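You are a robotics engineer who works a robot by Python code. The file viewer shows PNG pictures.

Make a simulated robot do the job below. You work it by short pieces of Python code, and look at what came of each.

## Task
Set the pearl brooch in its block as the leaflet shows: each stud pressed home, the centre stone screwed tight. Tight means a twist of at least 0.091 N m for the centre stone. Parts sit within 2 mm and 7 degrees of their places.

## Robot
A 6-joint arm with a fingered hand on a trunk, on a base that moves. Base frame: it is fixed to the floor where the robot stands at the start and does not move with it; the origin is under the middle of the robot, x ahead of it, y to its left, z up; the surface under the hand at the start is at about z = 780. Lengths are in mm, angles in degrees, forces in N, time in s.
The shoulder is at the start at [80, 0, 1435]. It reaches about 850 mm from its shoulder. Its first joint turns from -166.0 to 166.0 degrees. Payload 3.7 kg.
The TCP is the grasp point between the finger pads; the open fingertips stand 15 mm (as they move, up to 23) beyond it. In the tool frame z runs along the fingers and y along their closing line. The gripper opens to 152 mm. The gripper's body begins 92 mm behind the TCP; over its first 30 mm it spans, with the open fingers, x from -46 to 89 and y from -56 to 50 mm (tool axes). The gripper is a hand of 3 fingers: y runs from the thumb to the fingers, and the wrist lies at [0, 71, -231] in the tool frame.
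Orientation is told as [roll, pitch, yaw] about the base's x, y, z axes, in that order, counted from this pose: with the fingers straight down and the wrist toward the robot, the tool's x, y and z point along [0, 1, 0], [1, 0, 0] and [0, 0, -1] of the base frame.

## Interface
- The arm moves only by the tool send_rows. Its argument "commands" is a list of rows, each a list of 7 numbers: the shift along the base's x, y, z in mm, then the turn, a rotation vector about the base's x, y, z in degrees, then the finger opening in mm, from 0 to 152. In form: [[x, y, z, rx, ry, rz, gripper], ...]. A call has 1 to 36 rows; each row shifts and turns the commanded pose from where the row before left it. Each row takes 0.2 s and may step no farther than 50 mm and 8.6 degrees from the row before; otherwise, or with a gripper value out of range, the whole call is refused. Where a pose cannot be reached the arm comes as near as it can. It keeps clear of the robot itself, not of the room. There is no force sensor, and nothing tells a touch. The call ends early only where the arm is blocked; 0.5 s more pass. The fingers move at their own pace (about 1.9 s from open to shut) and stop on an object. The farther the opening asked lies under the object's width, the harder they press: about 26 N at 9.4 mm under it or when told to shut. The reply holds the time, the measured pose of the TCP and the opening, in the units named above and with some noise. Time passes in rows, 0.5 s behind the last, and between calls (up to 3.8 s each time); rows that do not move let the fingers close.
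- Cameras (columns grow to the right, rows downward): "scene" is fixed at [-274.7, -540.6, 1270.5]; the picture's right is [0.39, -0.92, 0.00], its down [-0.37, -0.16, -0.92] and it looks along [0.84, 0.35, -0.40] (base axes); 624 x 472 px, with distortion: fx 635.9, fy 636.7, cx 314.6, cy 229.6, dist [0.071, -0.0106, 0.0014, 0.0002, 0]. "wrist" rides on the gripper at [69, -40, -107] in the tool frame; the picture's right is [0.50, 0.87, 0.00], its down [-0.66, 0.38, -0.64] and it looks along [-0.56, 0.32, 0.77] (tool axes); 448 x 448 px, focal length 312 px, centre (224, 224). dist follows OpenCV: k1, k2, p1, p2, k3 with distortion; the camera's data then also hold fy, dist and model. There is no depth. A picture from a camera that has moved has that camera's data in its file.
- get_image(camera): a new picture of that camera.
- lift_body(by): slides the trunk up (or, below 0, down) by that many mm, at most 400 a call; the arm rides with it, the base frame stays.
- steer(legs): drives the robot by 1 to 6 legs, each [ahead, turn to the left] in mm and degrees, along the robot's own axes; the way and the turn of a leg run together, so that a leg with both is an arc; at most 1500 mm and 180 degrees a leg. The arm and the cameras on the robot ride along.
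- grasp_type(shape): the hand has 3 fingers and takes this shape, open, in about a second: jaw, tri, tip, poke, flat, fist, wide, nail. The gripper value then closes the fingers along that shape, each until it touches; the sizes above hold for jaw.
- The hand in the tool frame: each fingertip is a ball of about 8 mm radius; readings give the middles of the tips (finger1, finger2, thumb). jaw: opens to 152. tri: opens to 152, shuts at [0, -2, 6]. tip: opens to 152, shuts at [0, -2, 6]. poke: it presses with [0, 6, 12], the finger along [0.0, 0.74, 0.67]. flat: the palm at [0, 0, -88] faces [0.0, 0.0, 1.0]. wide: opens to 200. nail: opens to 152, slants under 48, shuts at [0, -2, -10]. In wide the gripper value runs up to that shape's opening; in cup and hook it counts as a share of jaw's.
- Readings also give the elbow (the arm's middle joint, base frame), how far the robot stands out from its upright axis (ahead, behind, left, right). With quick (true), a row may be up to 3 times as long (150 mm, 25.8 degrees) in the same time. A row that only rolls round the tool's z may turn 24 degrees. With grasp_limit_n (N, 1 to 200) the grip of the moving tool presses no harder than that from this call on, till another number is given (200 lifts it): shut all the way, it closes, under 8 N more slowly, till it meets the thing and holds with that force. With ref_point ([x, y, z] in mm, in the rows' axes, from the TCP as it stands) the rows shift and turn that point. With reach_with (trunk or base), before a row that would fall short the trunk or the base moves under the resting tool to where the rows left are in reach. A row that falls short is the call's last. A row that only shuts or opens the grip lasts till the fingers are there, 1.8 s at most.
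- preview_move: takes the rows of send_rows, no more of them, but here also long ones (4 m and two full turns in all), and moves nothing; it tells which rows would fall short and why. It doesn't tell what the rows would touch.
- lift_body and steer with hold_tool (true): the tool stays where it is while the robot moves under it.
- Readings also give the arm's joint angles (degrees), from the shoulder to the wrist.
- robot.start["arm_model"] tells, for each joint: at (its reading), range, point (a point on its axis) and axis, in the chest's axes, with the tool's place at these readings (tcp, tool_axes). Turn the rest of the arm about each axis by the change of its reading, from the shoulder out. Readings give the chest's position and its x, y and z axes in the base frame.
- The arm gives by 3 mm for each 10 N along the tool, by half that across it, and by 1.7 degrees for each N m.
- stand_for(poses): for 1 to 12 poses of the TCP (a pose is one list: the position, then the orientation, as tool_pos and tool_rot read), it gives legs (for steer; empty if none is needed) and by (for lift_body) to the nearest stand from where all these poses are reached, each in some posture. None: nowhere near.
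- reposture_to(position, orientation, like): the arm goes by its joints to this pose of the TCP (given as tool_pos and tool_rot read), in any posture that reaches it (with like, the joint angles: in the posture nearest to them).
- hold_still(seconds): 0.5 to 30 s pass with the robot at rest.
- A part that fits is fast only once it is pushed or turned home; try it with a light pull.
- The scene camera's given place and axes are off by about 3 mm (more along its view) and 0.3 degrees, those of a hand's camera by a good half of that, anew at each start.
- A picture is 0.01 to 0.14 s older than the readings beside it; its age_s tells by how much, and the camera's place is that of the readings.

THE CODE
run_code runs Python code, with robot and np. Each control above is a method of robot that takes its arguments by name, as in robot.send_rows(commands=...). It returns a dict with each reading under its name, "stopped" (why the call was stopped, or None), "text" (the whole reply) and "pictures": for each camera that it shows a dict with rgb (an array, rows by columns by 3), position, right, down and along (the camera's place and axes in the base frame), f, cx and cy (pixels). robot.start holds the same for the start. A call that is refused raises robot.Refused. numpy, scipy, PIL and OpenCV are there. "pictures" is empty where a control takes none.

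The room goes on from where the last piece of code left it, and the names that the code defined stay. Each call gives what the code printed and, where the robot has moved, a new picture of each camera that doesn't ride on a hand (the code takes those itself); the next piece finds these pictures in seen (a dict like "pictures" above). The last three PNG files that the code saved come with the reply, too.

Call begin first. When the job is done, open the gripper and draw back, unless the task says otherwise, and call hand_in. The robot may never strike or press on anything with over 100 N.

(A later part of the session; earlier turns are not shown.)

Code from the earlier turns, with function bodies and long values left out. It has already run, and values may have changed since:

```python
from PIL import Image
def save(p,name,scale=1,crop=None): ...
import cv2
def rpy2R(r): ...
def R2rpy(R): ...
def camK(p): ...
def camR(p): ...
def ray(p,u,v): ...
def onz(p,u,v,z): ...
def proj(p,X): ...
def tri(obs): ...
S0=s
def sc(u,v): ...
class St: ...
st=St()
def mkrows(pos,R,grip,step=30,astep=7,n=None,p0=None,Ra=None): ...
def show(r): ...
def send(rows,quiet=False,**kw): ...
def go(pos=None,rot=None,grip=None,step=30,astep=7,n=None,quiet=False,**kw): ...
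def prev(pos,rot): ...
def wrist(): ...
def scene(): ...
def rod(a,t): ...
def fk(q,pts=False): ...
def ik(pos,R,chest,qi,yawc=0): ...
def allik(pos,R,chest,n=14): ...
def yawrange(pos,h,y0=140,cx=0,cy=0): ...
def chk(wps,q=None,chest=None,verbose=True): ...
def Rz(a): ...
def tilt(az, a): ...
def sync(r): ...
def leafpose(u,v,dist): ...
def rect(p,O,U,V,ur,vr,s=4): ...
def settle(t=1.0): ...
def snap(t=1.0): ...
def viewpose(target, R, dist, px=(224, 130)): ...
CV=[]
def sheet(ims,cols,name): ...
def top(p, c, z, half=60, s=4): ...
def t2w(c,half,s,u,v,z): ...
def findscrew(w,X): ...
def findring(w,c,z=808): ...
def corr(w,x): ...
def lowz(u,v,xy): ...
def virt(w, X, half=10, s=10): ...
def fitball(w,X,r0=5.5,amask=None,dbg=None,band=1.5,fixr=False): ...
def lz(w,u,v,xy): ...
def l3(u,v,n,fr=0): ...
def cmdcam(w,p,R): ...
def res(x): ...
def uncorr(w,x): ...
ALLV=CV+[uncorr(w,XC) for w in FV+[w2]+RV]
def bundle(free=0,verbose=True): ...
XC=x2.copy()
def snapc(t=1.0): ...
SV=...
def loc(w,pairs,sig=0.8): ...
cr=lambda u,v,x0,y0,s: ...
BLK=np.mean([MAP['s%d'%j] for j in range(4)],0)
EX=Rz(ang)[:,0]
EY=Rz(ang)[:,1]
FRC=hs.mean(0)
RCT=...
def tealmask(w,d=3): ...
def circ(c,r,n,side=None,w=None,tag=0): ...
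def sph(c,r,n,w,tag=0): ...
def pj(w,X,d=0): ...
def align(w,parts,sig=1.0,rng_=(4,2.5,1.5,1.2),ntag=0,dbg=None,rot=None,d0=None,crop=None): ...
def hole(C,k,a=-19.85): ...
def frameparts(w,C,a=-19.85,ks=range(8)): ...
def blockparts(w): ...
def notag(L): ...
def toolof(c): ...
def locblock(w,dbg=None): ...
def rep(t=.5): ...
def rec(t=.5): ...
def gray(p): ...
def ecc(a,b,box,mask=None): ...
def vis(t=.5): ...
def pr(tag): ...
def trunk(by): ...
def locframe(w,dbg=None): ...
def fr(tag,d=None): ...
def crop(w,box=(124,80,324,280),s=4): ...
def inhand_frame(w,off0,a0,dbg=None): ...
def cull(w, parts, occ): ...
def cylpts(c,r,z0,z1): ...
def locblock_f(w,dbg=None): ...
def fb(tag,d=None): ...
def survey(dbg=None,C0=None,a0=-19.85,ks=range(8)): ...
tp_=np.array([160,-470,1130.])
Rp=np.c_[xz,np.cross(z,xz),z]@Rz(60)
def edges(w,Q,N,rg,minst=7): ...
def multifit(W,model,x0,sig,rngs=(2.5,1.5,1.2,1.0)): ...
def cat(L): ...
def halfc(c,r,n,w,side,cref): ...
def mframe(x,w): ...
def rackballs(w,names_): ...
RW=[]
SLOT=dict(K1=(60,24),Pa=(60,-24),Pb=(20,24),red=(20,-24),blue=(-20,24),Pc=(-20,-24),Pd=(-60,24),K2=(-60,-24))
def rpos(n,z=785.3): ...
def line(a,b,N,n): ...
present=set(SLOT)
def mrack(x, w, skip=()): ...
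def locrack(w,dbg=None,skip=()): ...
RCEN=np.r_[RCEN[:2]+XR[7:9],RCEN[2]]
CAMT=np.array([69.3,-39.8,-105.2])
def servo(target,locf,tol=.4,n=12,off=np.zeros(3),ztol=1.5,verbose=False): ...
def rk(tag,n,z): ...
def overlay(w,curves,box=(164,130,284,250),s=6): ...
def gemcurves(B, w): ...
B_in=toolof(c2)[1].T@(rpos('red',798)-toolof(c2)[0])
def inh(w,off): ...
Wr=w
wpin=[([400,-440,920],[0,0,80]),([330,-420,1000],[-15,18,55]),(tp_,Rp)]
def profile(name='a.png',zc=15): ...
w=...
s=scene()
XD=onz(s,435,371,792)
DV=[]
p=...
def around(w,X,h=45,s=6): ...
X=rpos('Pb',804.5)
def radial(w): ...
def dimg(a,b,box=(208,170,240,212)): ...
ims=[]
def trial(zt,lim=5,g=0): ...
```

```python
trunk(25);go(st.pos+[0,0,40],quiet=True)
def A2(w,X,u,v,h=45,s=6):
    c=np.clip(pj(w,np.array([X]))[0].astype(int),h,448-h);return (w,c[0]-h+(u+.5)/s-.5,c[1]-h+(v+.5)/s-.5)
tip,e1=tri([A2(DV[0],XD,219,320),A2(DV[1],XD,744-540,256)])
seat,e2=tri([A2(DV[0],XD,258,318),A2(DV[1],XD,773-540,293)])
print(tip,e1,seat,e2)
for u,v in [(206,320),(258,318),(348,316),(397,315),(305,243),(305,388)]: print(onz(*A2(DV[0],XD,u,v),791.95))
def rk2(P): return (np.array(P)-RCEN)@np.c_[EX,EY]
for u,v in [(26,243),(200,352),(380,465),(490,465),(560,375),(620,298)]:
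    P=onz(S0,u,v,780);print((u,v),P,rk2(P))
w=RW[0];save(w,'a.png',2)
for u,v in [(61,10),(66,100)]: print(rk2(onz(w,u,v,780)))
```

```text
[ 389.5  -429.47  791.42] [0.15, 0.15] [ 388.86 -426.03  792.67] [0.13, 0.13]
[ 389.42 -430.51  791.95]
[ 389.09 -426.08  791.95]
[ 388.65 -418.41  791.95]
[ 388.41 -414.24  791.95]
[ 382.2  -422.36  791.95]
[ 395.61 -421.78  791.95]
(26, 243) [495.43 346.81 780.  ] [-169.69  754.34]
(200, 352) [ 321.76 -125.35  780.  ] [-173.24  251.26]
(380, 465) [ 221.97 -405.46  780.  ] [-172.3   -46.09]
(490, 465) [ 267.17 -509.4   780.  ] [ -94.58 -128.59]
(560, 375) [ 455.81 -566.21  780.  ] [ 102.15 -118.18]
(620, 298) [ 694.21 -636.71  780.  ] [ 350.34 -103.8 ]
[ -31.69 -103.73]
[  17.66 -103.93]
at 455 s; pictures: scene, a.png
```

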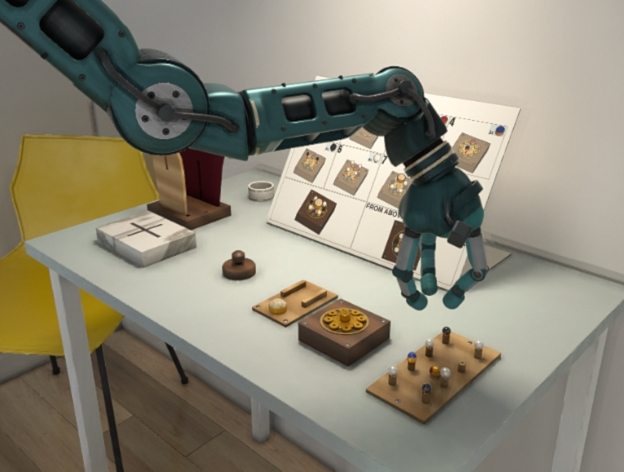

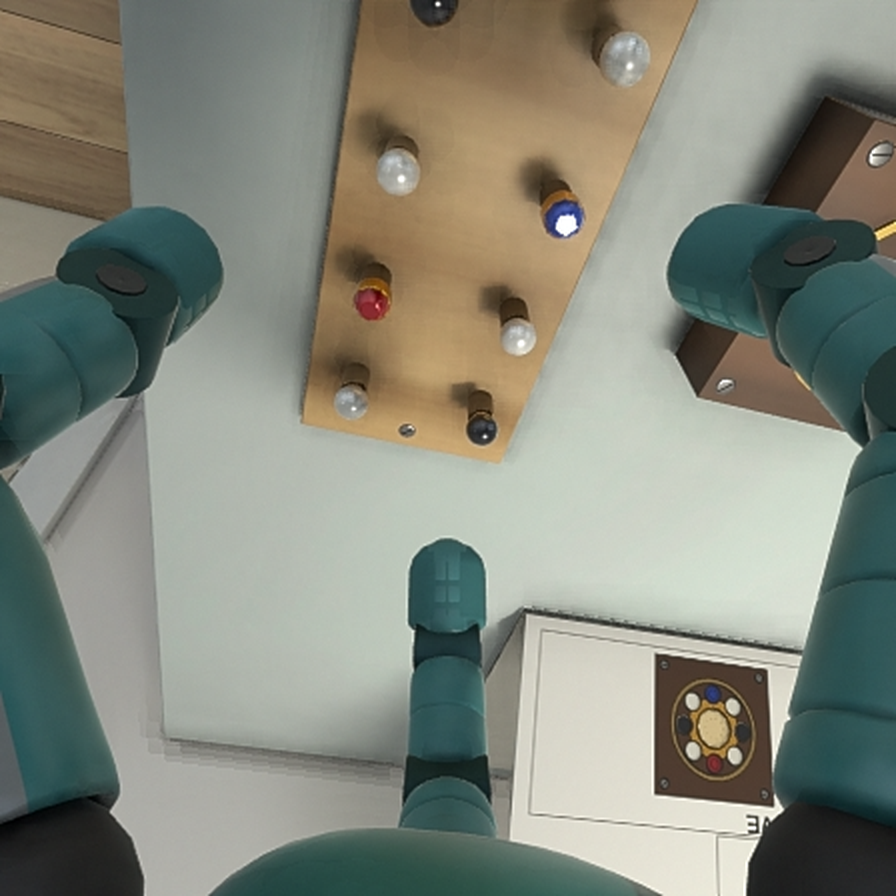

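```python
FD=[np.array([np.cos(a),np.sin(a),0]) for a in np.radians([30,150,270])]
def seg(P,a,b):
    t=np.clip((P-a)@(b-a)/((b-a)@(b-a)),0,1);return np.linalg.norm(P-a-t[:,None]*(b-a),axis=1)
def handsd(P,p,R,op):
    # signed distance of points to the drawn hand; columns f1,f2,thumb,camera,palm
    Q=(np.atleast_2d(P)-p)@R;dr=op/2+8-13.8;out=[]
    for d in FD:
        rho=Q@d;l=Q@np.cross([0,0,1],d);z=Q[:,2]+1.0
        s=(rho-dr)*.75-z*.66;t=(rho-dr)*.66+z*.75
        q=np.abs(np.c_[s-7.45,t-18.05,l])-np.array([10.95,9.75,10])+6.5
        box=np.linalg.norm(np.maximum(q,0),axis=1)+np.minimum(q.max(1),0)-6.5
        F=np.c_[rho,l,z];j1=np.array([31+dr,0,-6]);j2=np.array([46.5+.7*dr,0,-38.5]);j3=np.array([38,0,-100.])
        out.append(np.minimum.reduce([box,seg(F,j1,j2)-9.5,seg(F,j2,j3)-12]))
    out.append(np.linalg.norm(Q-(CAMT-RCT[:,2]*12),axis=1)-22)
    out.append(np.maximum(np.hypot(Q[:,0],Q[:,1])-54,np.abs(Q[:,2]+118)-28))
    return np.array(out).T
def rackclear(p,R,op,skip=()):
    res={}
    for n in SLOT:
        if n in skip: continue
        d=handsd(np.array([rpos(n,z) for z in (788,791,794,796)]),p,R,op).min()-4.85
        if n in present: d=min(d,handsd(rpos(n,804.5),p,R,op).min()-6)
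        res[n]=round(d,1)
    return res
def grid(c,hx,hy,z,st_=2):
    a,b=np.meshgrid(np.arange(-hx,hx+.1,st_),np.arange(-hy,hy+.1,st_));return np.r_[c[:2],z]+a.reshape(-1,1)*EX+b.reshape(-1,1)*EY
PLATE=grid(RCEN,89.6,41.6,786.2);TABLE=grid(RCEN+EX*60+EY*200,232,304,780.2,4)
def U(a): return Rz(a)[:,0]
G=7.0
pin1=np.array([388.8,-421.45,791.95]);R1=rpy2R([0,0,93.5]);p1=pin1-U(93.5)*G;p1[2]=786.2+16.7
for op in (19,7): print('pick1',op,rackclear(p1,R1,op))
# rail
TRC=np.r_[FRC[:2],0];print(onz(SV[1],*cr(200,416,104,30,4),796.2)-TRC)
im=rect(Wrail:=corr(ALLV[10],XC),np.r_[FRC[:2],796.2],EY,EX,(45,-45),(45,-45),8);Image.fromarray(im).save('a.png')
ch=np.array(st.last['chest position']);qn=st.last['joint angles']
rail=np.r_[FRC[:2],802]+EY*21-EX*8
for t in(20,28):
    R3=tilt(250,t)@rpy2R([0,0,130]);p3=rail-R3@np.array([G*np.cos(np.radians(-30)),G*np.sin(np.radians(-30)),10.8])
    print('pick2',t,ik(p3,R3,ch,qn),handsd(TABLE,p3,R3,19).min(0),handsd(np.array([[537,-65,806]]),p3,R3,19).min()-10)
for az in(168,174,180):
  for t in(50,55,60):
    R4=tilt(az+180,t)@rpy2R([0,0,az-120]);p4=rpos('red',802.6)-R4@np.array([G*np.cos(np.radians(-30)),G*np.sin(np.radians(-30)),10.8])
    q,e=ik(p4,R4,ch,qn);print('place',az,t,np.round(q),round(e,1),rackclear(p4,R4,17,['red']),handsd(PLATE,p4,R4,17).min(0),handsd(TABLE,p4,R4,17).min())
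```

```text
pick1 19 {'K1': np.float64(31.0), 'Pa': np.float64(41.4), 'Pb': np.float64(-4.4), 'red': np.float64(5.0), 'blue': np.float64(15.6), 'Pc': np.float64(0.4), 'Pd': np.float64(20.8), 'K2': np.float64(10.0)}
pick1 7 {'K1': np.float64(34.6), 'Pa': np.float64(42.1), 'Pb': np.float64(0.9), 'red': np.float64(5.1), 'blue': np.float64(15.8), 'Pc': np.float64(-0.5), 'Pd': np.float64(24.1), 'K2': np.float64(13.8)}
[-25.49 -14.42 796.2 ]
pick2 20 (array([   4.81,   21.48,    0.  ,   58.92,  -52.14,  -60.95, -122.72]), np.float64(1.412923855839e-13)) [ 13.32   3.95  13.25 145.03  74.9 ] 24.6669690121076
pick2 28 (array([   1.06,   25.26,    0.  ,   48.15,  -62.38,  -62.97, -115.01]), np.float64(2.6741907573649362e-12)) [ 13.47   0.87  13.4  148.2   61.48] 17.374281283719576
place 168 50 [ 62.  22.   0.  52.  -7. -32. -90.] 0.0 {'K1': np.float64(37.7), 'Pa': np.float64(14.5), 'Pb': np.float64(13.6), 'blue': np.float64(4.5), 'Pc': np.float64(14.6), 'Pd': np.float64(15.2), 'K2': np.float64(26.4)} [ 4.22 28.23  4.24 28.9  32.4 ] 10.250318290934274
place 168 55 [ 64.  22.   0.  50.   1. -26. -95.] 0.0 {'K1': np.float64(37.6), 'Pa': np.float64(16.7), 'Pb': np.float64(13.6), 'blue': np.float64(3.2), 'Pc': np.float64(14.1), 'Pd': np.float64(11.5), 'K2': np.float64(22.1)} [ 4.08 29.2   4.11 21.93 25.79] 6.165436943195633
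place 168 60 [  66.   21.    0.   46.   13.  -19. -105.] 0.0 {'K1': np.float64(37.6), 'Pa': np.float64(19.0), 'Pb': np.float64(13.6), 'blue': np.float64(2.4), 'Pc': np.float64(13.7), 'Pd': np.float64(8.0), 'K2': np.float64(18.0)} [ 3.99 30.02  3.98 16.96 19.32] -6.818093505852319
place 174 50 [  64.   25.    0.   48.    3.  -30. -105.] 0.0 {'K1': np.float64(36.7), 'Pa': np.float64(14.5), 'Pb': np.float64(15.3), 'blue': np.float64(8.2), 'Pc': np.float64(10.7), 'Pd': np.float64(15.8), 'K2': np.float64(20.6)} [ 4.23 28.23  4.27 29.83 32.54] 10.34384473055293
place 174 55 [  66.   25.    0.   45.   15.  -25. -114.] 0.0 {'K1': np.float64(38.3), 'Pa': np.float64(16.7), 'Pb': np.float64(15.3), 'blue': np.float64(7.5), 'Pc': np.float64(10.0), 'Pd': np.float64(13.0), 'K2': np.float64(16.1)} [ 4.11 29.2   4.12 23.01 25.94] 6.174424904207925
place 174 60 [  68.   25.    0.   39.   32.  -20. -129.] 0.0 {'K1': np.float64(39.2), 'Pa': np.float64(18.9), 'Pb': np.float64(15.3), 'blue': np.float64(7.1), 'Pc': np.float64(9.6), 'Pd': np.float64(10.7), 'K2': np.float64(11.5)} [ 3.99 30.03  3.99 18.17 19.91] -6.805289462570714
place 180 50 [  66.   28.    0.   42.   15.  -29. -121.] 0.0 {'K1': np.float64(35.7), 'Pa': np.float64(14.8), 'Pb': np.float64(17.2), 'blue': np.float64(12.1), 'Pc': np.float64(6.7), 'Pd': np.float64(18.2), 'K2': np.float64(15.3)} [ 4.28 28.23  4.29 34.04 33.54] 10.294427271994643
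place 180 55 [  68.   29.    0.   37.   29.  -24. -133.] 0.0 {'K1': np.float64(37.5), 'Pa': np.float64(16.9), 'Pb': np.float64(17.2), 'blue': np.float64(11.7), 'Pc': np.float64(5.9), 'Pd': np.float64(15.9), 'K2': np.float64(10.6)} [ 4.14 29.2   4.12 27.83 27.01] 6.217153701235674
place 180 60 [  70.   31.    0.   28.   53.  -21. -155.] 0.0 {'K1': np.float64(39.3), 'Pa': np.float64(19.1), 'Pb': np.float64(17.2), 'blue': np.float64(11.6), 'Pc': np.float64(5.5), 'Pd': np.float64(14.2), 'K2': np.float64(5.7)} [ 3.99 30.03  3.99 23.51 21.05] -6.722394484115197
at 455 s; pictures: a.png
```

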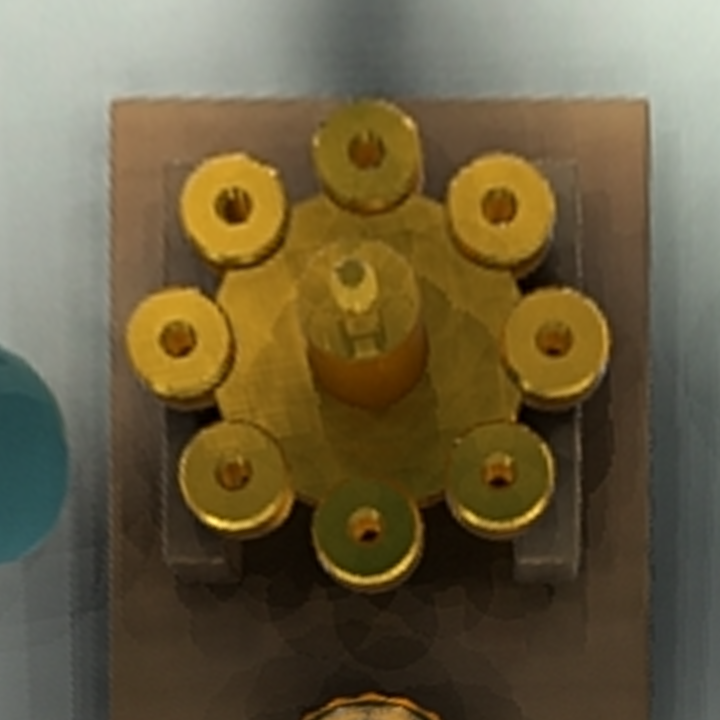

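```python
R1=rpy2R([0,0,88]);p1=pin1-U(88)*G;p1[2]=786.2+16.7
print(rackclear(p1,R1,15),rackclear(p1,R1,7))
go(p1+[0,0,60],R1,grip=15,quiet=True,grasp_limit_n=5);go(p1+[0,0,30],quiet=True)
c,e=servo(p1+[0,0,28],locrack)
def studcurves(S,ax):
    # gem stud with seat S and axis ax (pin -> head)
    ax=np.array(ax,float);u=np.cross(ax,[0.1,0.2,1.]);u/=np.linalg.norm(u);v=np.cross(ax,u);a=np.arange(0,6.28,.2)[:,None]
    ring=lambda h,r,k=1:(S+ax*h+r*(np.cos(a)*u+np.sin(a)*v))[::k]
    return [ring(1.3,5.75),ring(7.9,5.75),ring(11.75,3,2),ring(-3.2,1.2,4),(S-ax*4.4)[None]]
SEAT=np.array([389.05,-426.05,791.95]);AXS=U(93.5)
ims=[]
for by in [-15,-8,-3,None]:
    if by is None: by=p1[2]+.3-p[2]
    trunk(by);c=locrack(snapc(.5));p,R=toolof(c);print(p-p1,p-st.pos,c['op'])
    ims.append(overlay(c,studcurves(SEAT,AXS),(154,120,294,260),5))
sheet(ims,2,'a.png')
```

```text
{'K1': np.float64(30.5), 'Pa': np.float64(43.6), 'Pb': np.float64(-1.9), 'red': np.float64(7.7), 'blue': np.float64(16.2), 'Pc': np.float64(1.0), 'Pd': np.float64(19.3), 'K2': np.float64(13.2)} {'K1': np.float64(33.2), 'Pa': np.float64(43.9), 'Pb': np.float64(1.6), 'red': np.float64(7.7), 'blue': np.float64(16.3), 'Pc': np.float64(0.2), 'Pd': np.float64(21.9), 'K2': np.float64(15.3)}
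servo 6 err [ 0.12 -0.32 -0.8 ] n 270 med 0.21 sd [0.03 0.04 0.07] 
[-0.41  0.76 12.86] [-2.01  0.65 -3.64] 15.4
[-0.32  0.31  5.7 ] [-1.93  0.2  -2.8 ] 15.4
[-0.41  0.28  2.53] [-2.01  0.17 -2.97] 15.4
[-0.51  0.43  0.28] [-2.12  0.32 -2.99] 15.4
at 467 s; pictures: scene, a.png
```

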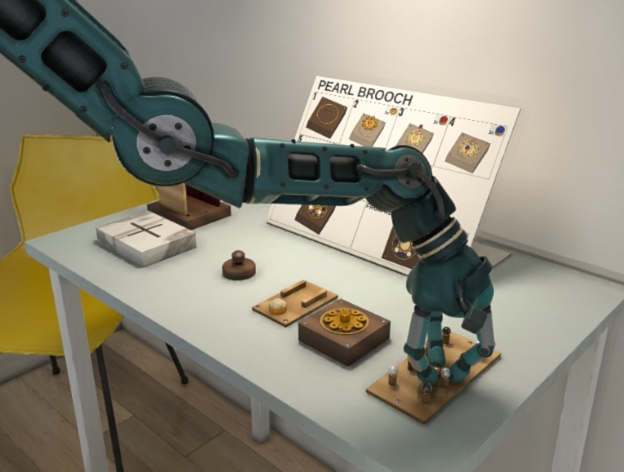

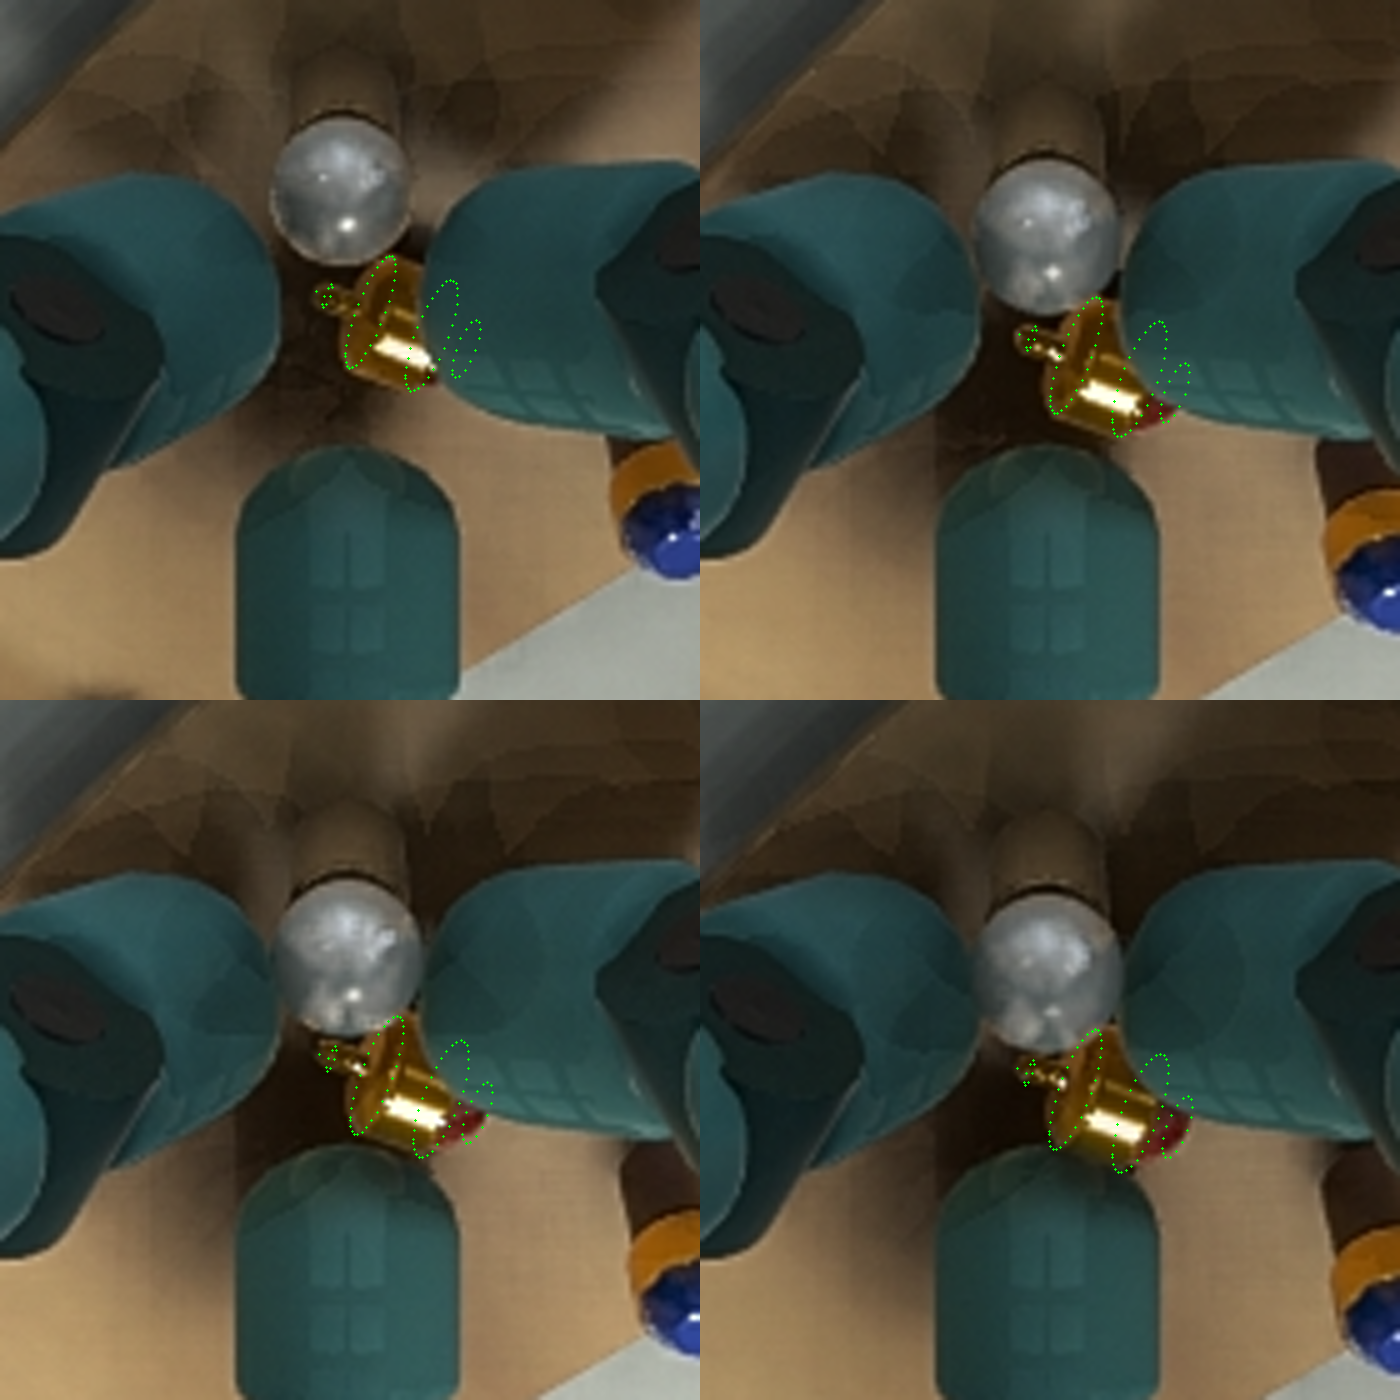

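```python
trunk(-1);c=locrack(snapc(.5));p,R=toolof(c);print(p-p1,p-st.pos)
go(grip=5,grasp_limit_n=8,quiet=True);settle(1);c=locrack(snapc(.5));p,R=toolof(c);print(p-p1,p-st.pos,c['op'],radial(c),c['tips'])
S_in=R.T@(SEAT-p);A_in=R.T@AXS
def incurves(w):
    p,R=toolof(w);return studcurves(p+R@S_in,R@A_in)
ims=[overlay(c,incurves(c),(164,130,284,250),6)]
trunk(4);w=snapc(1);print(w['op'],radial(w));ims.append(overlay(w,incurves(w),(164,130,284,250),6))
sheet(ims,2,'a.png')
```

```text
[-0.55  0.25 -0.91] [-2.15  0.14 -3.18]
[-0.69  0.32  0.13] [-2.3   0.21 -2.14] 4.3 [12.71 12.75 10.92] [[ 11.2   6.    7.2]
 [-11.2   6.1   6.8]
 [  0.6 -10.9   6.8]]
4.4 [11.2  11.71 10.92]
at 472 s; pictures: scene, a.png
```

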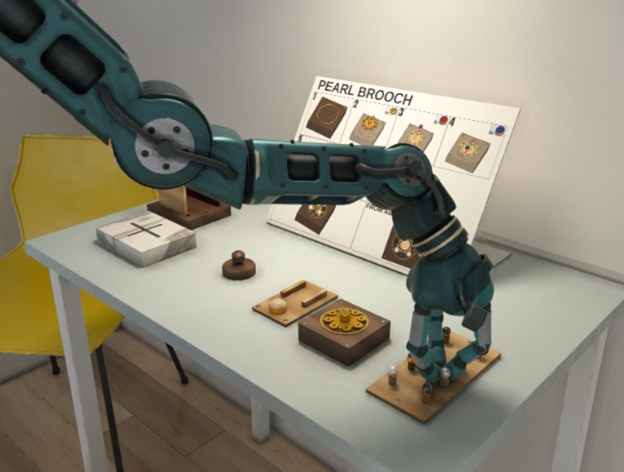

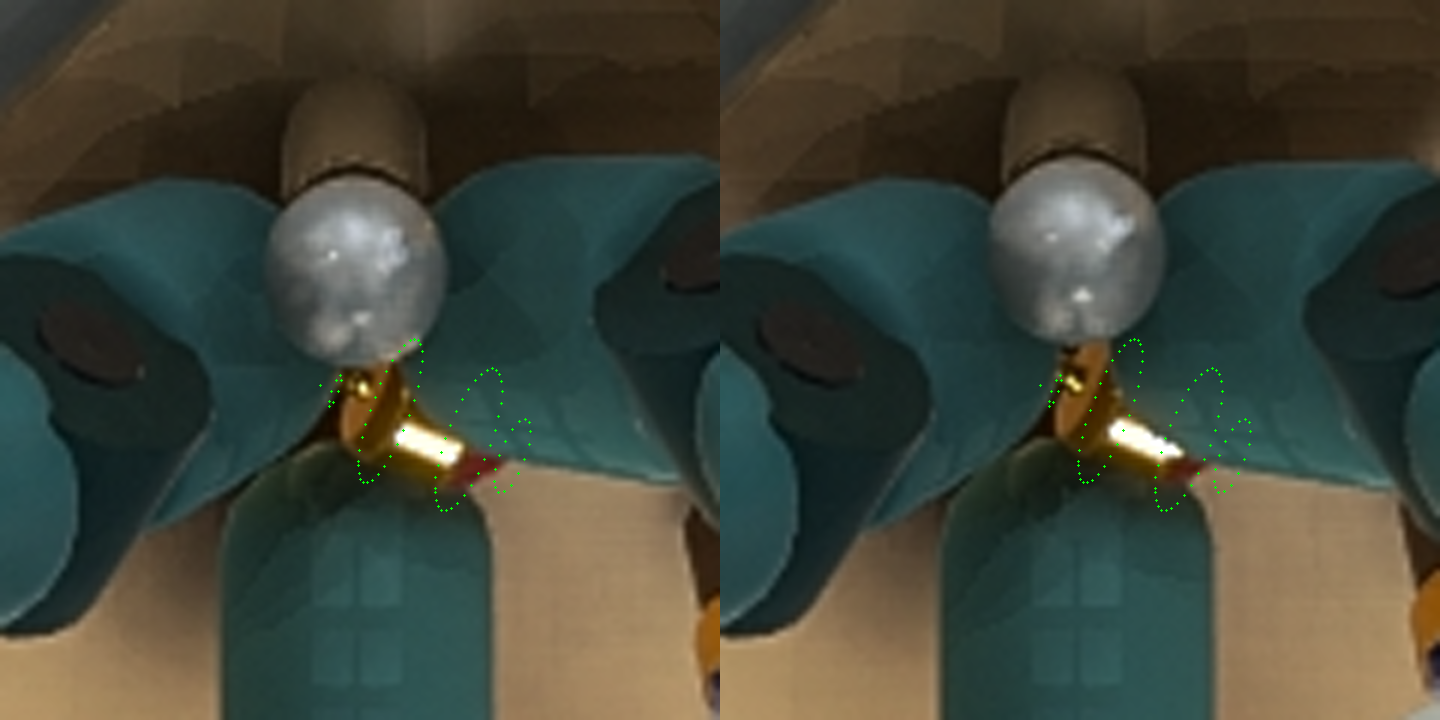

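```python
ims=[]
trunk(6);w=snapc(1);ims.append(overlay(w,incurves(w)))
for i in range(2): send([[0,0,0,0,0,0,5]]*8,quiet=True)
w=snapc(1);print(w['op'],radial(w));ims.append(overlay(w,incurves(w)))
sheet(ims,2,'a.png')
```

```text
4.5 [11.78 12.37 10.92]
at 478 s; pictures: scene, a.png
```

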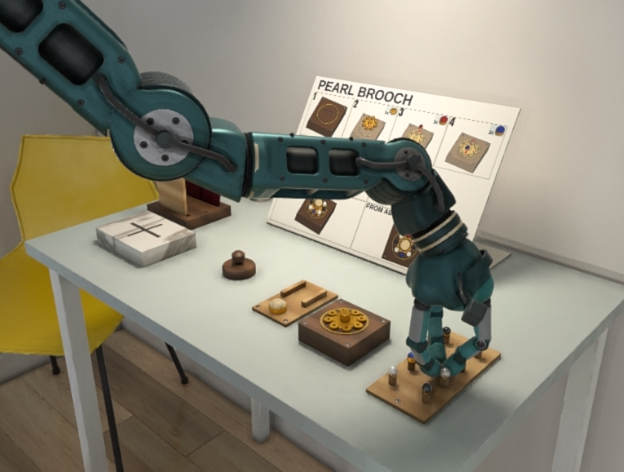

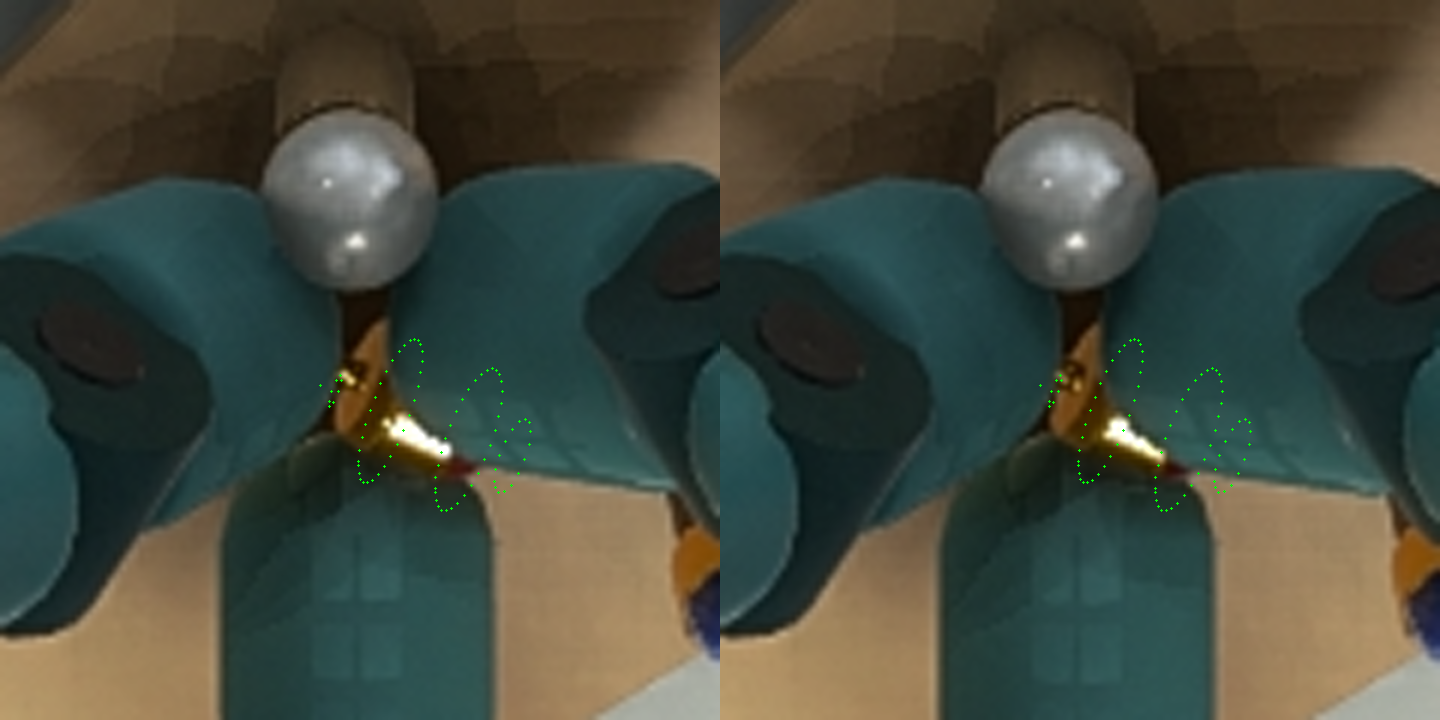

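```python
trunk(10);trunk(10);Wh=snapc(1);ims=[overlay(Wh,incurves(Wh),(184,160,264,230),5)]
def slip(w,ref,box=(216,180,246,212)): return ecc(gray(ref),gray(w),box)
for P in [(405,-415),(440,-390),(480,-365),(515,-310),(530,-250)]:
    go([P[0],P[1],st.pos[2]],step=5,quiet=True);w=snapc(.5);d=slip(w,Wh);print(P,d,w['op'],radial(w),w['tp'])
    ims.append(overlay(w,incurves(w),(184,160,264,230),5))
    if not np.abs(d).max()<1.2: break
sheet(ims,3,'a.png')
```

```text
(405, -415) [-0.23 -0.01] 4.2 [11.78 12.37 10.92] [ 402.7 -415.9  832.1]
(440, -390) [-0.35 -0.11] 4.3 [11.78 10.47 10.92] [ 437.5 -390.4  832.5]
(480, -365) [-0.32 -0.2 ] 4.2 [10.97 10.47 10.92] [ 478.3 -363.7  831.3]
(515, -310) [-0.34 -0.12] 4.4 [10.32 11.73 10.92] [ 514.1 -311.8  831.8]
(530, -250) [0.46 0.01] 4.4 [10.32 10.12 10.92] [ 527.9 -249.1  831.9]
at 496 s; pictures: scene, a.png
```

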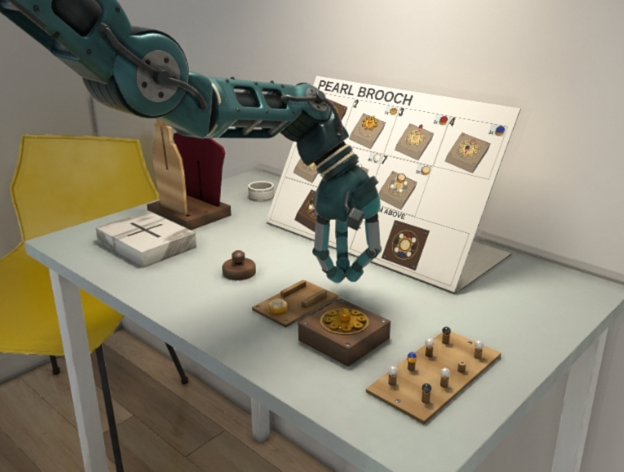

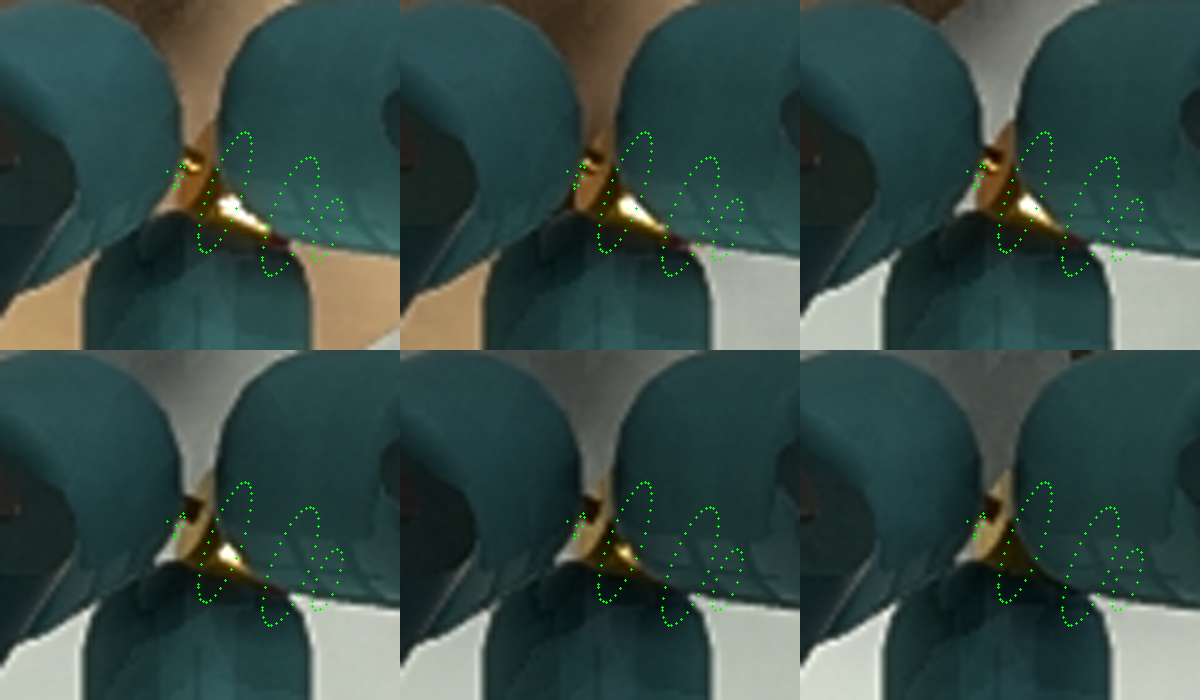

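```python
go([545,-272,st.pos[2]-8],step=6,quiet=True)
z=st.last['tool_pos'][2];r=trunk(800.5-z);w=snapc(.5);print(w['tp'],radial(w));ims=[overlay(w,incurves(w),(184,160,264,230),5)]
trunk(797.0-w['tp'][2]);w=snapc(.5);print(w['tp'],radial(w));ims.append(overlay(w,incurves(w),(184,160,264,230),5))
go(grip=16,quiet=True);w=snapc(1.5);ims.append(overlay(w,incurves(w),(184,160,264,230),5))
sheet(ims,3,'a.png');save(w,'b.png',2)
```

```text
[ 538.1 -266.7  800.3] [10.32 10.12 10.92]
[ 539.5 -266.8  798.7] [10.32 10.12 10.92]
at 502 s; pictures: scene, a.png, b.png
```

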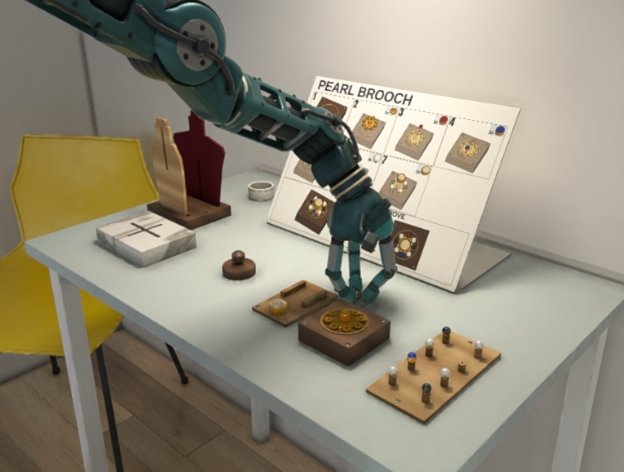

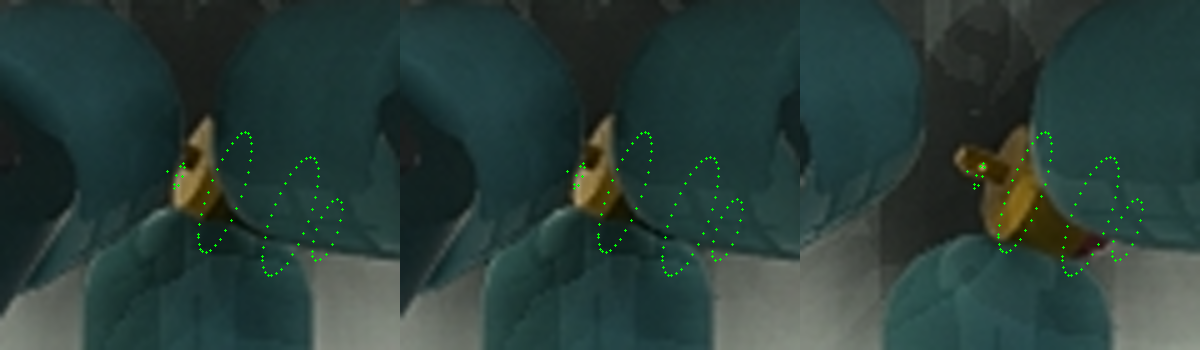

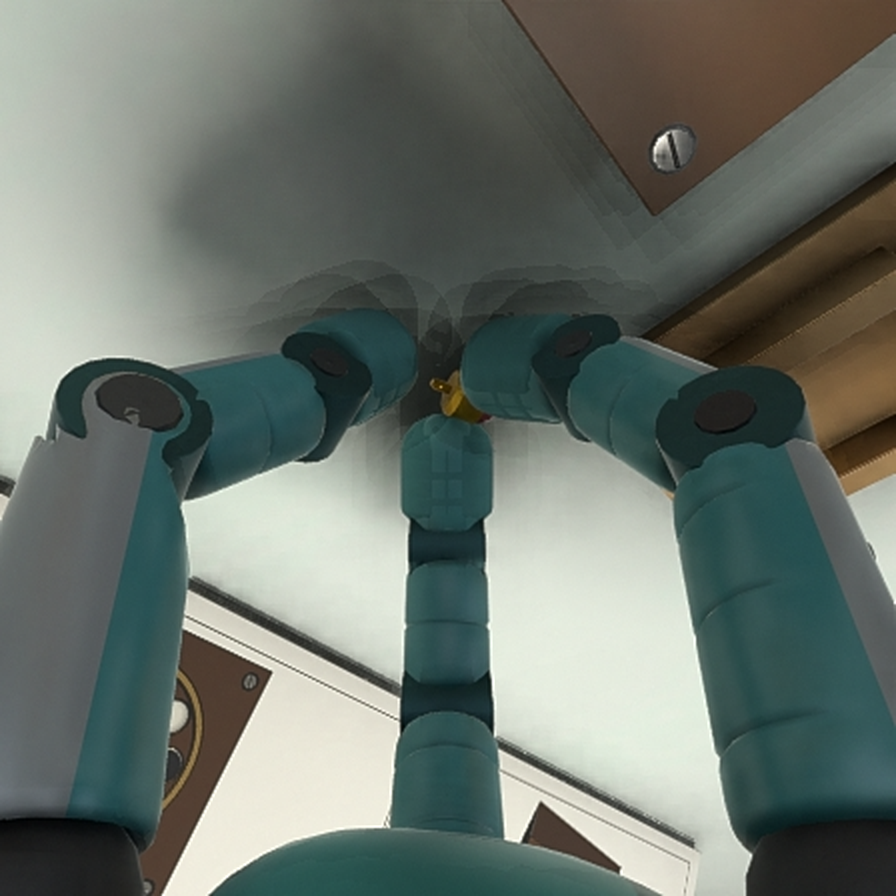

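```python
print(st.last['chest position'],st.last['joint angles'])
trunk(30);go([525,-265,890],grip=70,quiet=True);trunk(-45);print(st.last['chest position'],st.last['joint angles'])
XD=np.array([540,-262,786.]);DV=[]
for yaw,px in [(70,(224,190)),(115,(224,170))]:
    R=rpy2R([0,0,yaw]);p=viewpose(XD,R,165,px);p[2]=max(p[2],832)
    if chk([(p,R)])>1: continue
    go(p,R,quiet=True);c=locblock(snapc(1));DV.append(c);print(c['shift'],c['n'],c['sd'])
sheet([around(w,XD) for w in DV],2,'a.png');sheet([np.asarray(w['rgb']) for w in DV],2,'b.png')
```

```text
[-0.4, -0.4, 1369.6] [23.1, 50.0, 0.0, 13.3, -45.8, -56.6, -87.0]
[0.6, -0.6, 1355.8] [23.5, 33.2, 0.0, 61.3, -37.3, -80.1, -109.4]
[ 528. -264.  832.] [ 0. -0. 70.] q [ 23.  42.   0.  42. -40. -83. -88.] worst 0.0
[ 1.24  0.54 -3.45] 38 [0.08 0.08 0.48]
[ 538. -265.  832.] [  0.   0. 115.] q [  25.   32.    0.   62.  -28.  -63. -134.] worst 0.0
[-0.05  1.48  0.21] 34 [0.13 0.26 0.56]
at 511 s; pictures: scene, a.png, b.png
```

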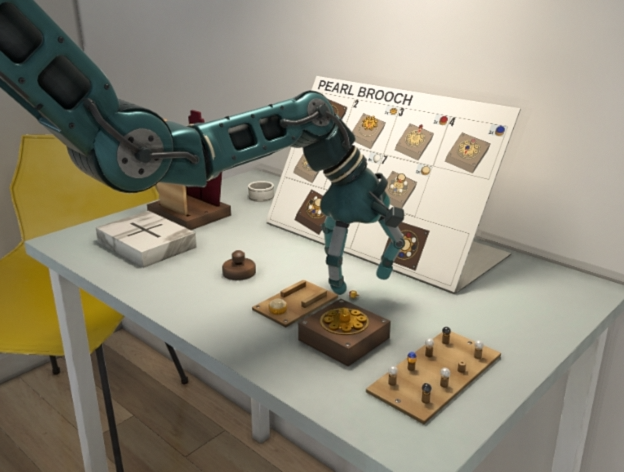

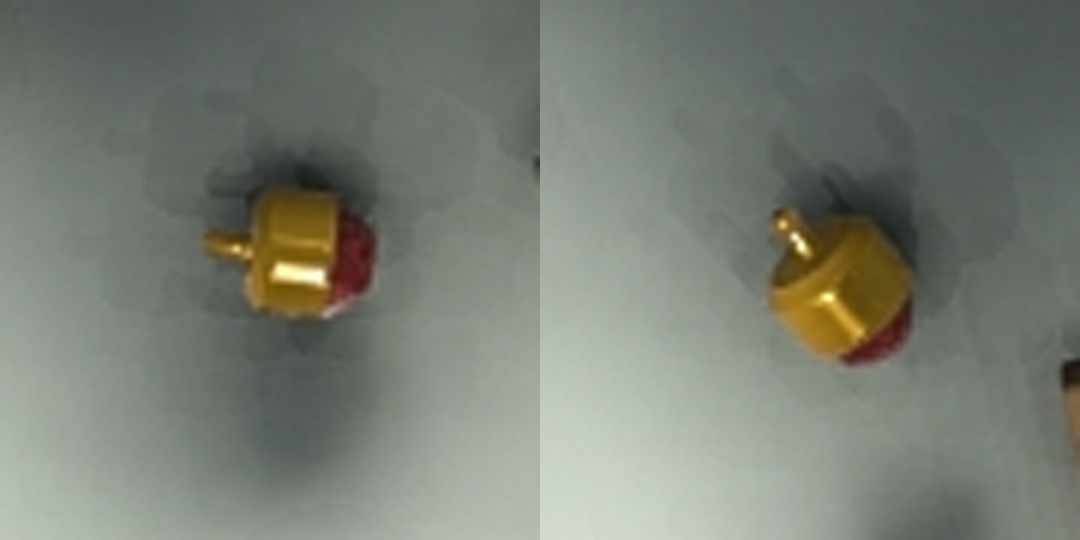

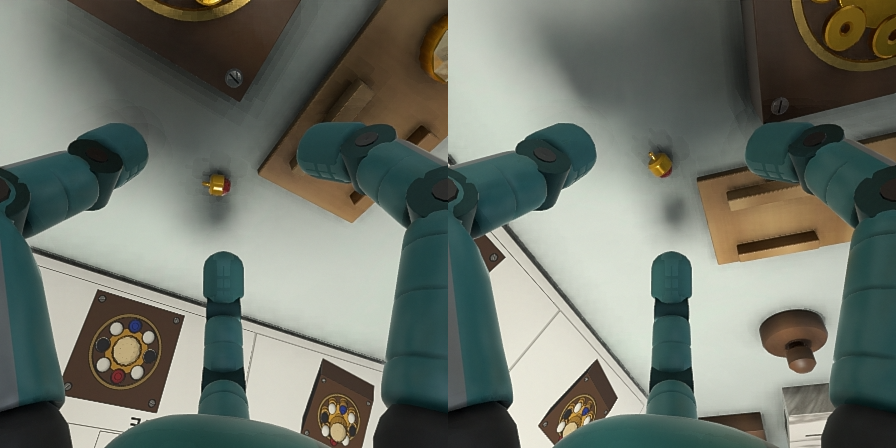

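```python
TW=[]
for i in (0,1,2,3,4,5,7,9):
    w=locblock(corr(CV[i],XC));TW.append(w)
ims=[]
for w in (TW[1],TW[4],TW[5]):
    ims.append(rect(w,np.r_[FRC[:2],786.2],EY,EX,(50,-50),(50,-90),6))
sheet(ims,3,'a.png')
```

```text
at 511 s; pictures: a.png
```

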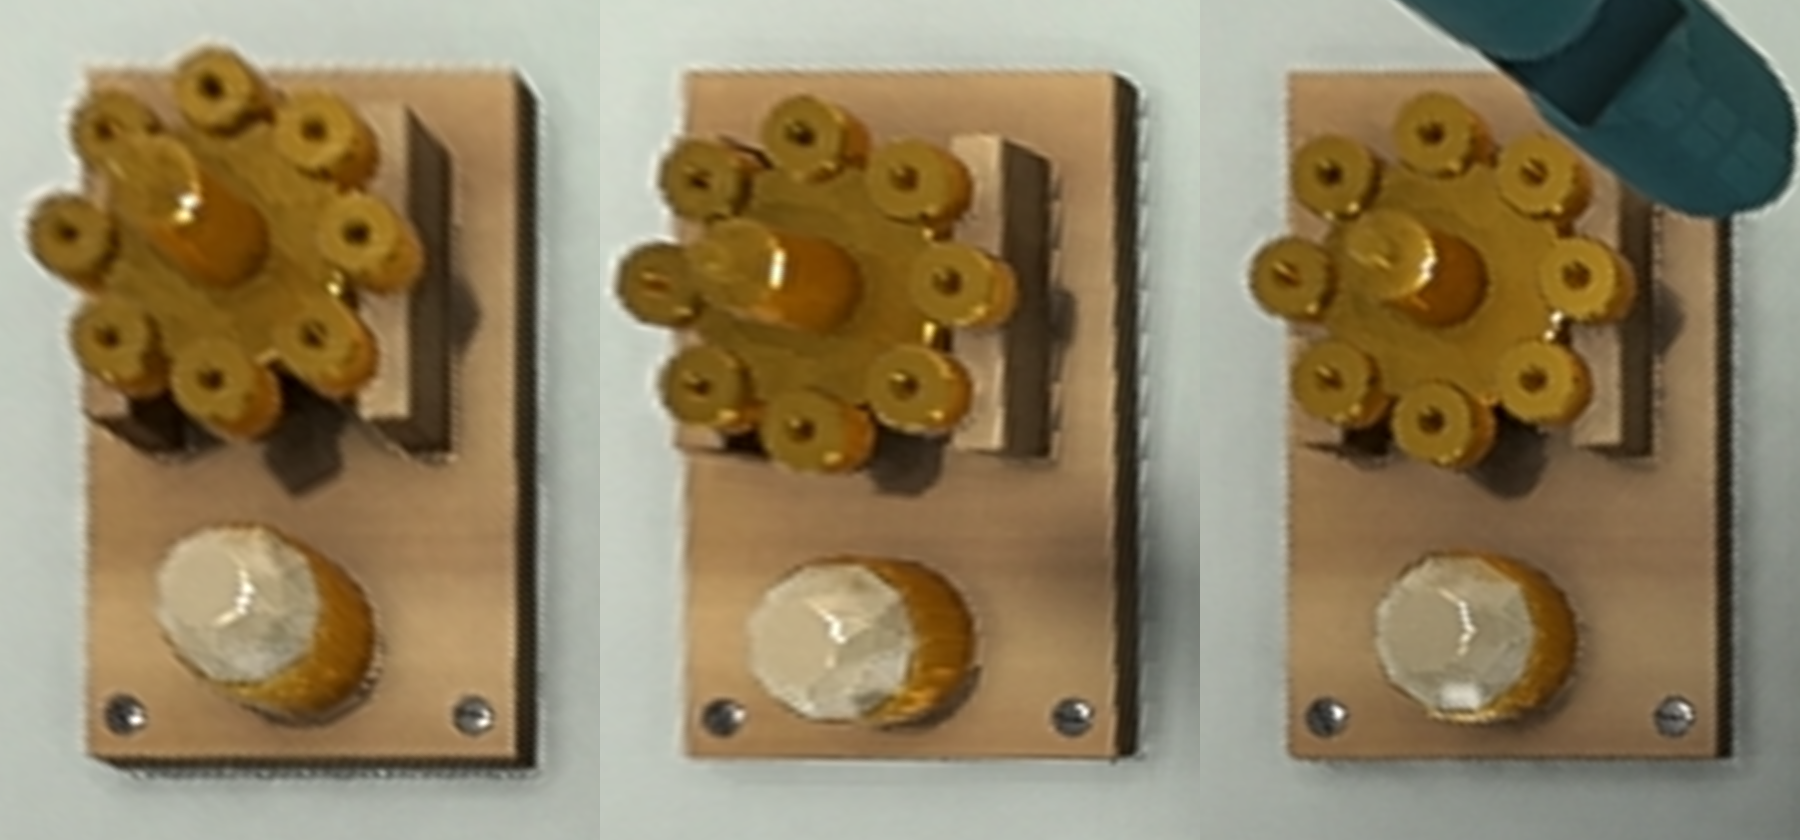

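```python
def rectedges(c,x0,x1,y0,y1,z,w,near=True,den=2.5,m=1.5):
    c=np.r_[c[:2],z];L=[]
    for N,T,h,a,b in [(EX,EY,x1,y0,y1),(-EX,EY,-x0,y0,y1),(EY,EX,y1,x0,x1),(-EY,EX,-y0,x0,x1)]:
        n=max(3,int(round(round(b-a,-1)/den)))
        L.append(line(c+N*h+T*(a+m),c+N*h+T*(b-m),N,n))
    return L
def mtray(x,w,rails=True):
    L=rectedges(FRC,x[0],x[1],x[2],x[3],x[4],w)
    for sg in(1,-1): L.append(circ(np.r_[FRC[:2],x[4]+.3]+EX*x[5]+EY*(sg*x[6]+(x[2]+x[3])/2),3.1,16))
    return cat(L)
XT,sd=multifit(TW,mtray,np.array([-76.2,38,-35.7,35.7,786.2,-69.5,29]),np.ones(7));print(XT,sd)
def railparts(w,x=(25.5,17.3,25.2,796.2)):
    return rectedges(FRC,-x[0],x[0],x[1],x[2],x[3],w)+rectedges(FRC,-x[0],x[0],-x[2],-x[1],x[3],w)
def blockedges(w):
    return [l for l in rectedges(BLK,-43.4,43.4,-43.4,43.4,808.3,w) if (l[0][0]-w['position'])@l[1][0]>-3]
def locstation(w,dbg=None,rails=False,crop=(224,170)):
    L=[mtray(XT,w)]+blockedges(w)+[p[:2] for p in blockparts(w)]+(railparts(w,XRL) if rails else [])
    P,N=cat(L);return align(w,[(P,N,np.zeros(len(P)))],dbg=dbg,crop=crop,rng_=(6,4,2.5,1.5,1.2))
xb,sd=multifit(TW,lambda x,w:cat([l for l in rectedges(BLK,x[0],x[1],x[2],x[3],x[4],w) if np.sign(1)*((BLK+l[1][0]*43)-w['position'])@l[1][0]>-3]),np.array([-43.4,43.4,-43.4,43.4,808.3]),np.ones(5));print(xb,sd)
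DV=[locstation(corr(w['raw'],XC)) for w in DV]
for c in DV: print(c['shift'],c['n'],c['med'],c['sd'])
XRL,sd=multifit(DV,lambda x,w:cat(railparts(w,x)),np.array([25.5,17.3,25.2,796.2]),np.ones(4)*.7);print(XRL,sd)
sheet([top(w,XD,785.95,15,20) for w in DV],2,'a.png')
```

```text
[-76.36  37.88 -36.29  35.14 786.72 -69.52  28.7 ] [0.04 0.06 0.05 0.08 0.08 0.05 0.06]
Traceback (most recent call last):
  File "code67", line 20, in <module>
    xb,sd=multifit(TW,lambda x,w:cat([l for l in rectedges(BLK,x[0],x[1],x[2],x[3],x[4],w) if np.sign(1)*((BLK+l[1][0]*43)-w['position'])@l[1][0]>-3]),np.array([-43.4,43.4,-43.4,43.4,808.3]),np.ones(5));print(xb,sd)
          ~~~~~~~~^^^^^^^^^^^^^^^^^^^^^^^^^^^^^^^^^^^^^^^^^^^^^^^^^^^^^^^^^^^^^^^^^^^^^^^^^^^^^^^^^^^^^^^^^^^^^^^^^^^^^^^^^^^^^^^^^^^^^^^^^^^^^^^^^^^^^^^^^^^^^^^^^^^^^^^^^^^^^^^^^^^^^^^^^^^^^^^^^^^^^^^^
  File "code49", line 20, in multifit
    f=least_squares(res,x,loss='cauchy');x=f.x
  File "code49", line 19, in res
    def res(x): return np.concatenate([((pj(w,model(x,w)[0])-E)*nn).sum(1)*wt/.3 for w,(E,nn,wt) in zip(W,D)]+[(x-x0)/sig])
                                         ~~~~~~~~~~~~~~~~~~~^~
ValueError: operands could not be broadcast together with shapes (416,2) (108,2)
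at 511 s; pictures: none, as the robot has not moved
```

```python
def rectedges(c,x0,x1,y0,y1,z,w,nx=30,ny=30,m=1.5):
    c=np.r_[c[:2],z];L=[]
    for N,T,h,a,b,n in [(EX,EY,x1,y0,y1,ny),(-EX,EY,-x0,y0,y1,ny),(EY,EX,y1,x0,x1,nx),(-EY,EX,-y0,x0,x1,nx)]:
        L.append(line(c+N*h+T*(a+m),c+N*h+T*(b-m),N,n))
    return L
def railparts(w,x):
    return rectedges(FRC,-x[0],x[0],x[1]+x[4],x[2]+x[4],x[3],w,24,4)+rectedges(FRC,-x[0],x[0],-x[2]+x[4],-x[1]+x[4],x[3],w,24,4)
XT,sd=multifit(TW,mtray,np.array([-76.2,38,-35.7,35.7,786.2,-69.5,29]),np.array([1,1,1,1,.03,1,1]));print(XT,sd)
xb,sd=multifit(TW,lambda x,w:cat([l for l in rectedges(BLK,x[0],x[1],x[2],x[3],x[4],w) if ((BLK+l[1][0]*43)-w['position'])@l[1][0]>-3]),np.array([-43.4,43.4,-43.4,43.4,808.3]),np.ones(5));print(xb,sd)
def blockedges(w):
    return [l for l in rectedges(BLK,*xb,w) if ((BLK+l[1][0]*43)-w['position'])@l[1][0]>-3]
DV=[locstation(corr(w['raw'],XC)) for w in DV]
for c in DV: print(c['shift'],c['n'],c['med'],c['sd'])
XRL,sd=multifit(DV,lambda x,w:cat(railparts(w,x)),np.array([25.5,17.3,25.2,796.2,0]),np.ones(5)*.7);print(XRL,sd)
sheet([top(w,XD,785.95,15,20) for w in DV],2,'a.png')
```

```text
[-76.36  37.88 -36.27  35.18 786.72 -69.51  28.73] [0.04 0.06 0.06 0.09 0.09 0.05 0.06]
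[-44.94  44.84 -44.89  44.87 807.89] [0.03 0.05 0.04 0.04 0.08]
[0.6  0.75 0.64] 132 0.10413856224833946 [0.04 0.03 0.11]
[-0.36  2.13 -0.95] 115 0.18682749900724313 [0.03 0.06 0.13]
[ 26.09  18.03  25.77 795.61  -0.24] [0.08 0.08 0.1  0.37 0.35]
at 511 s; pictures: a.png
```

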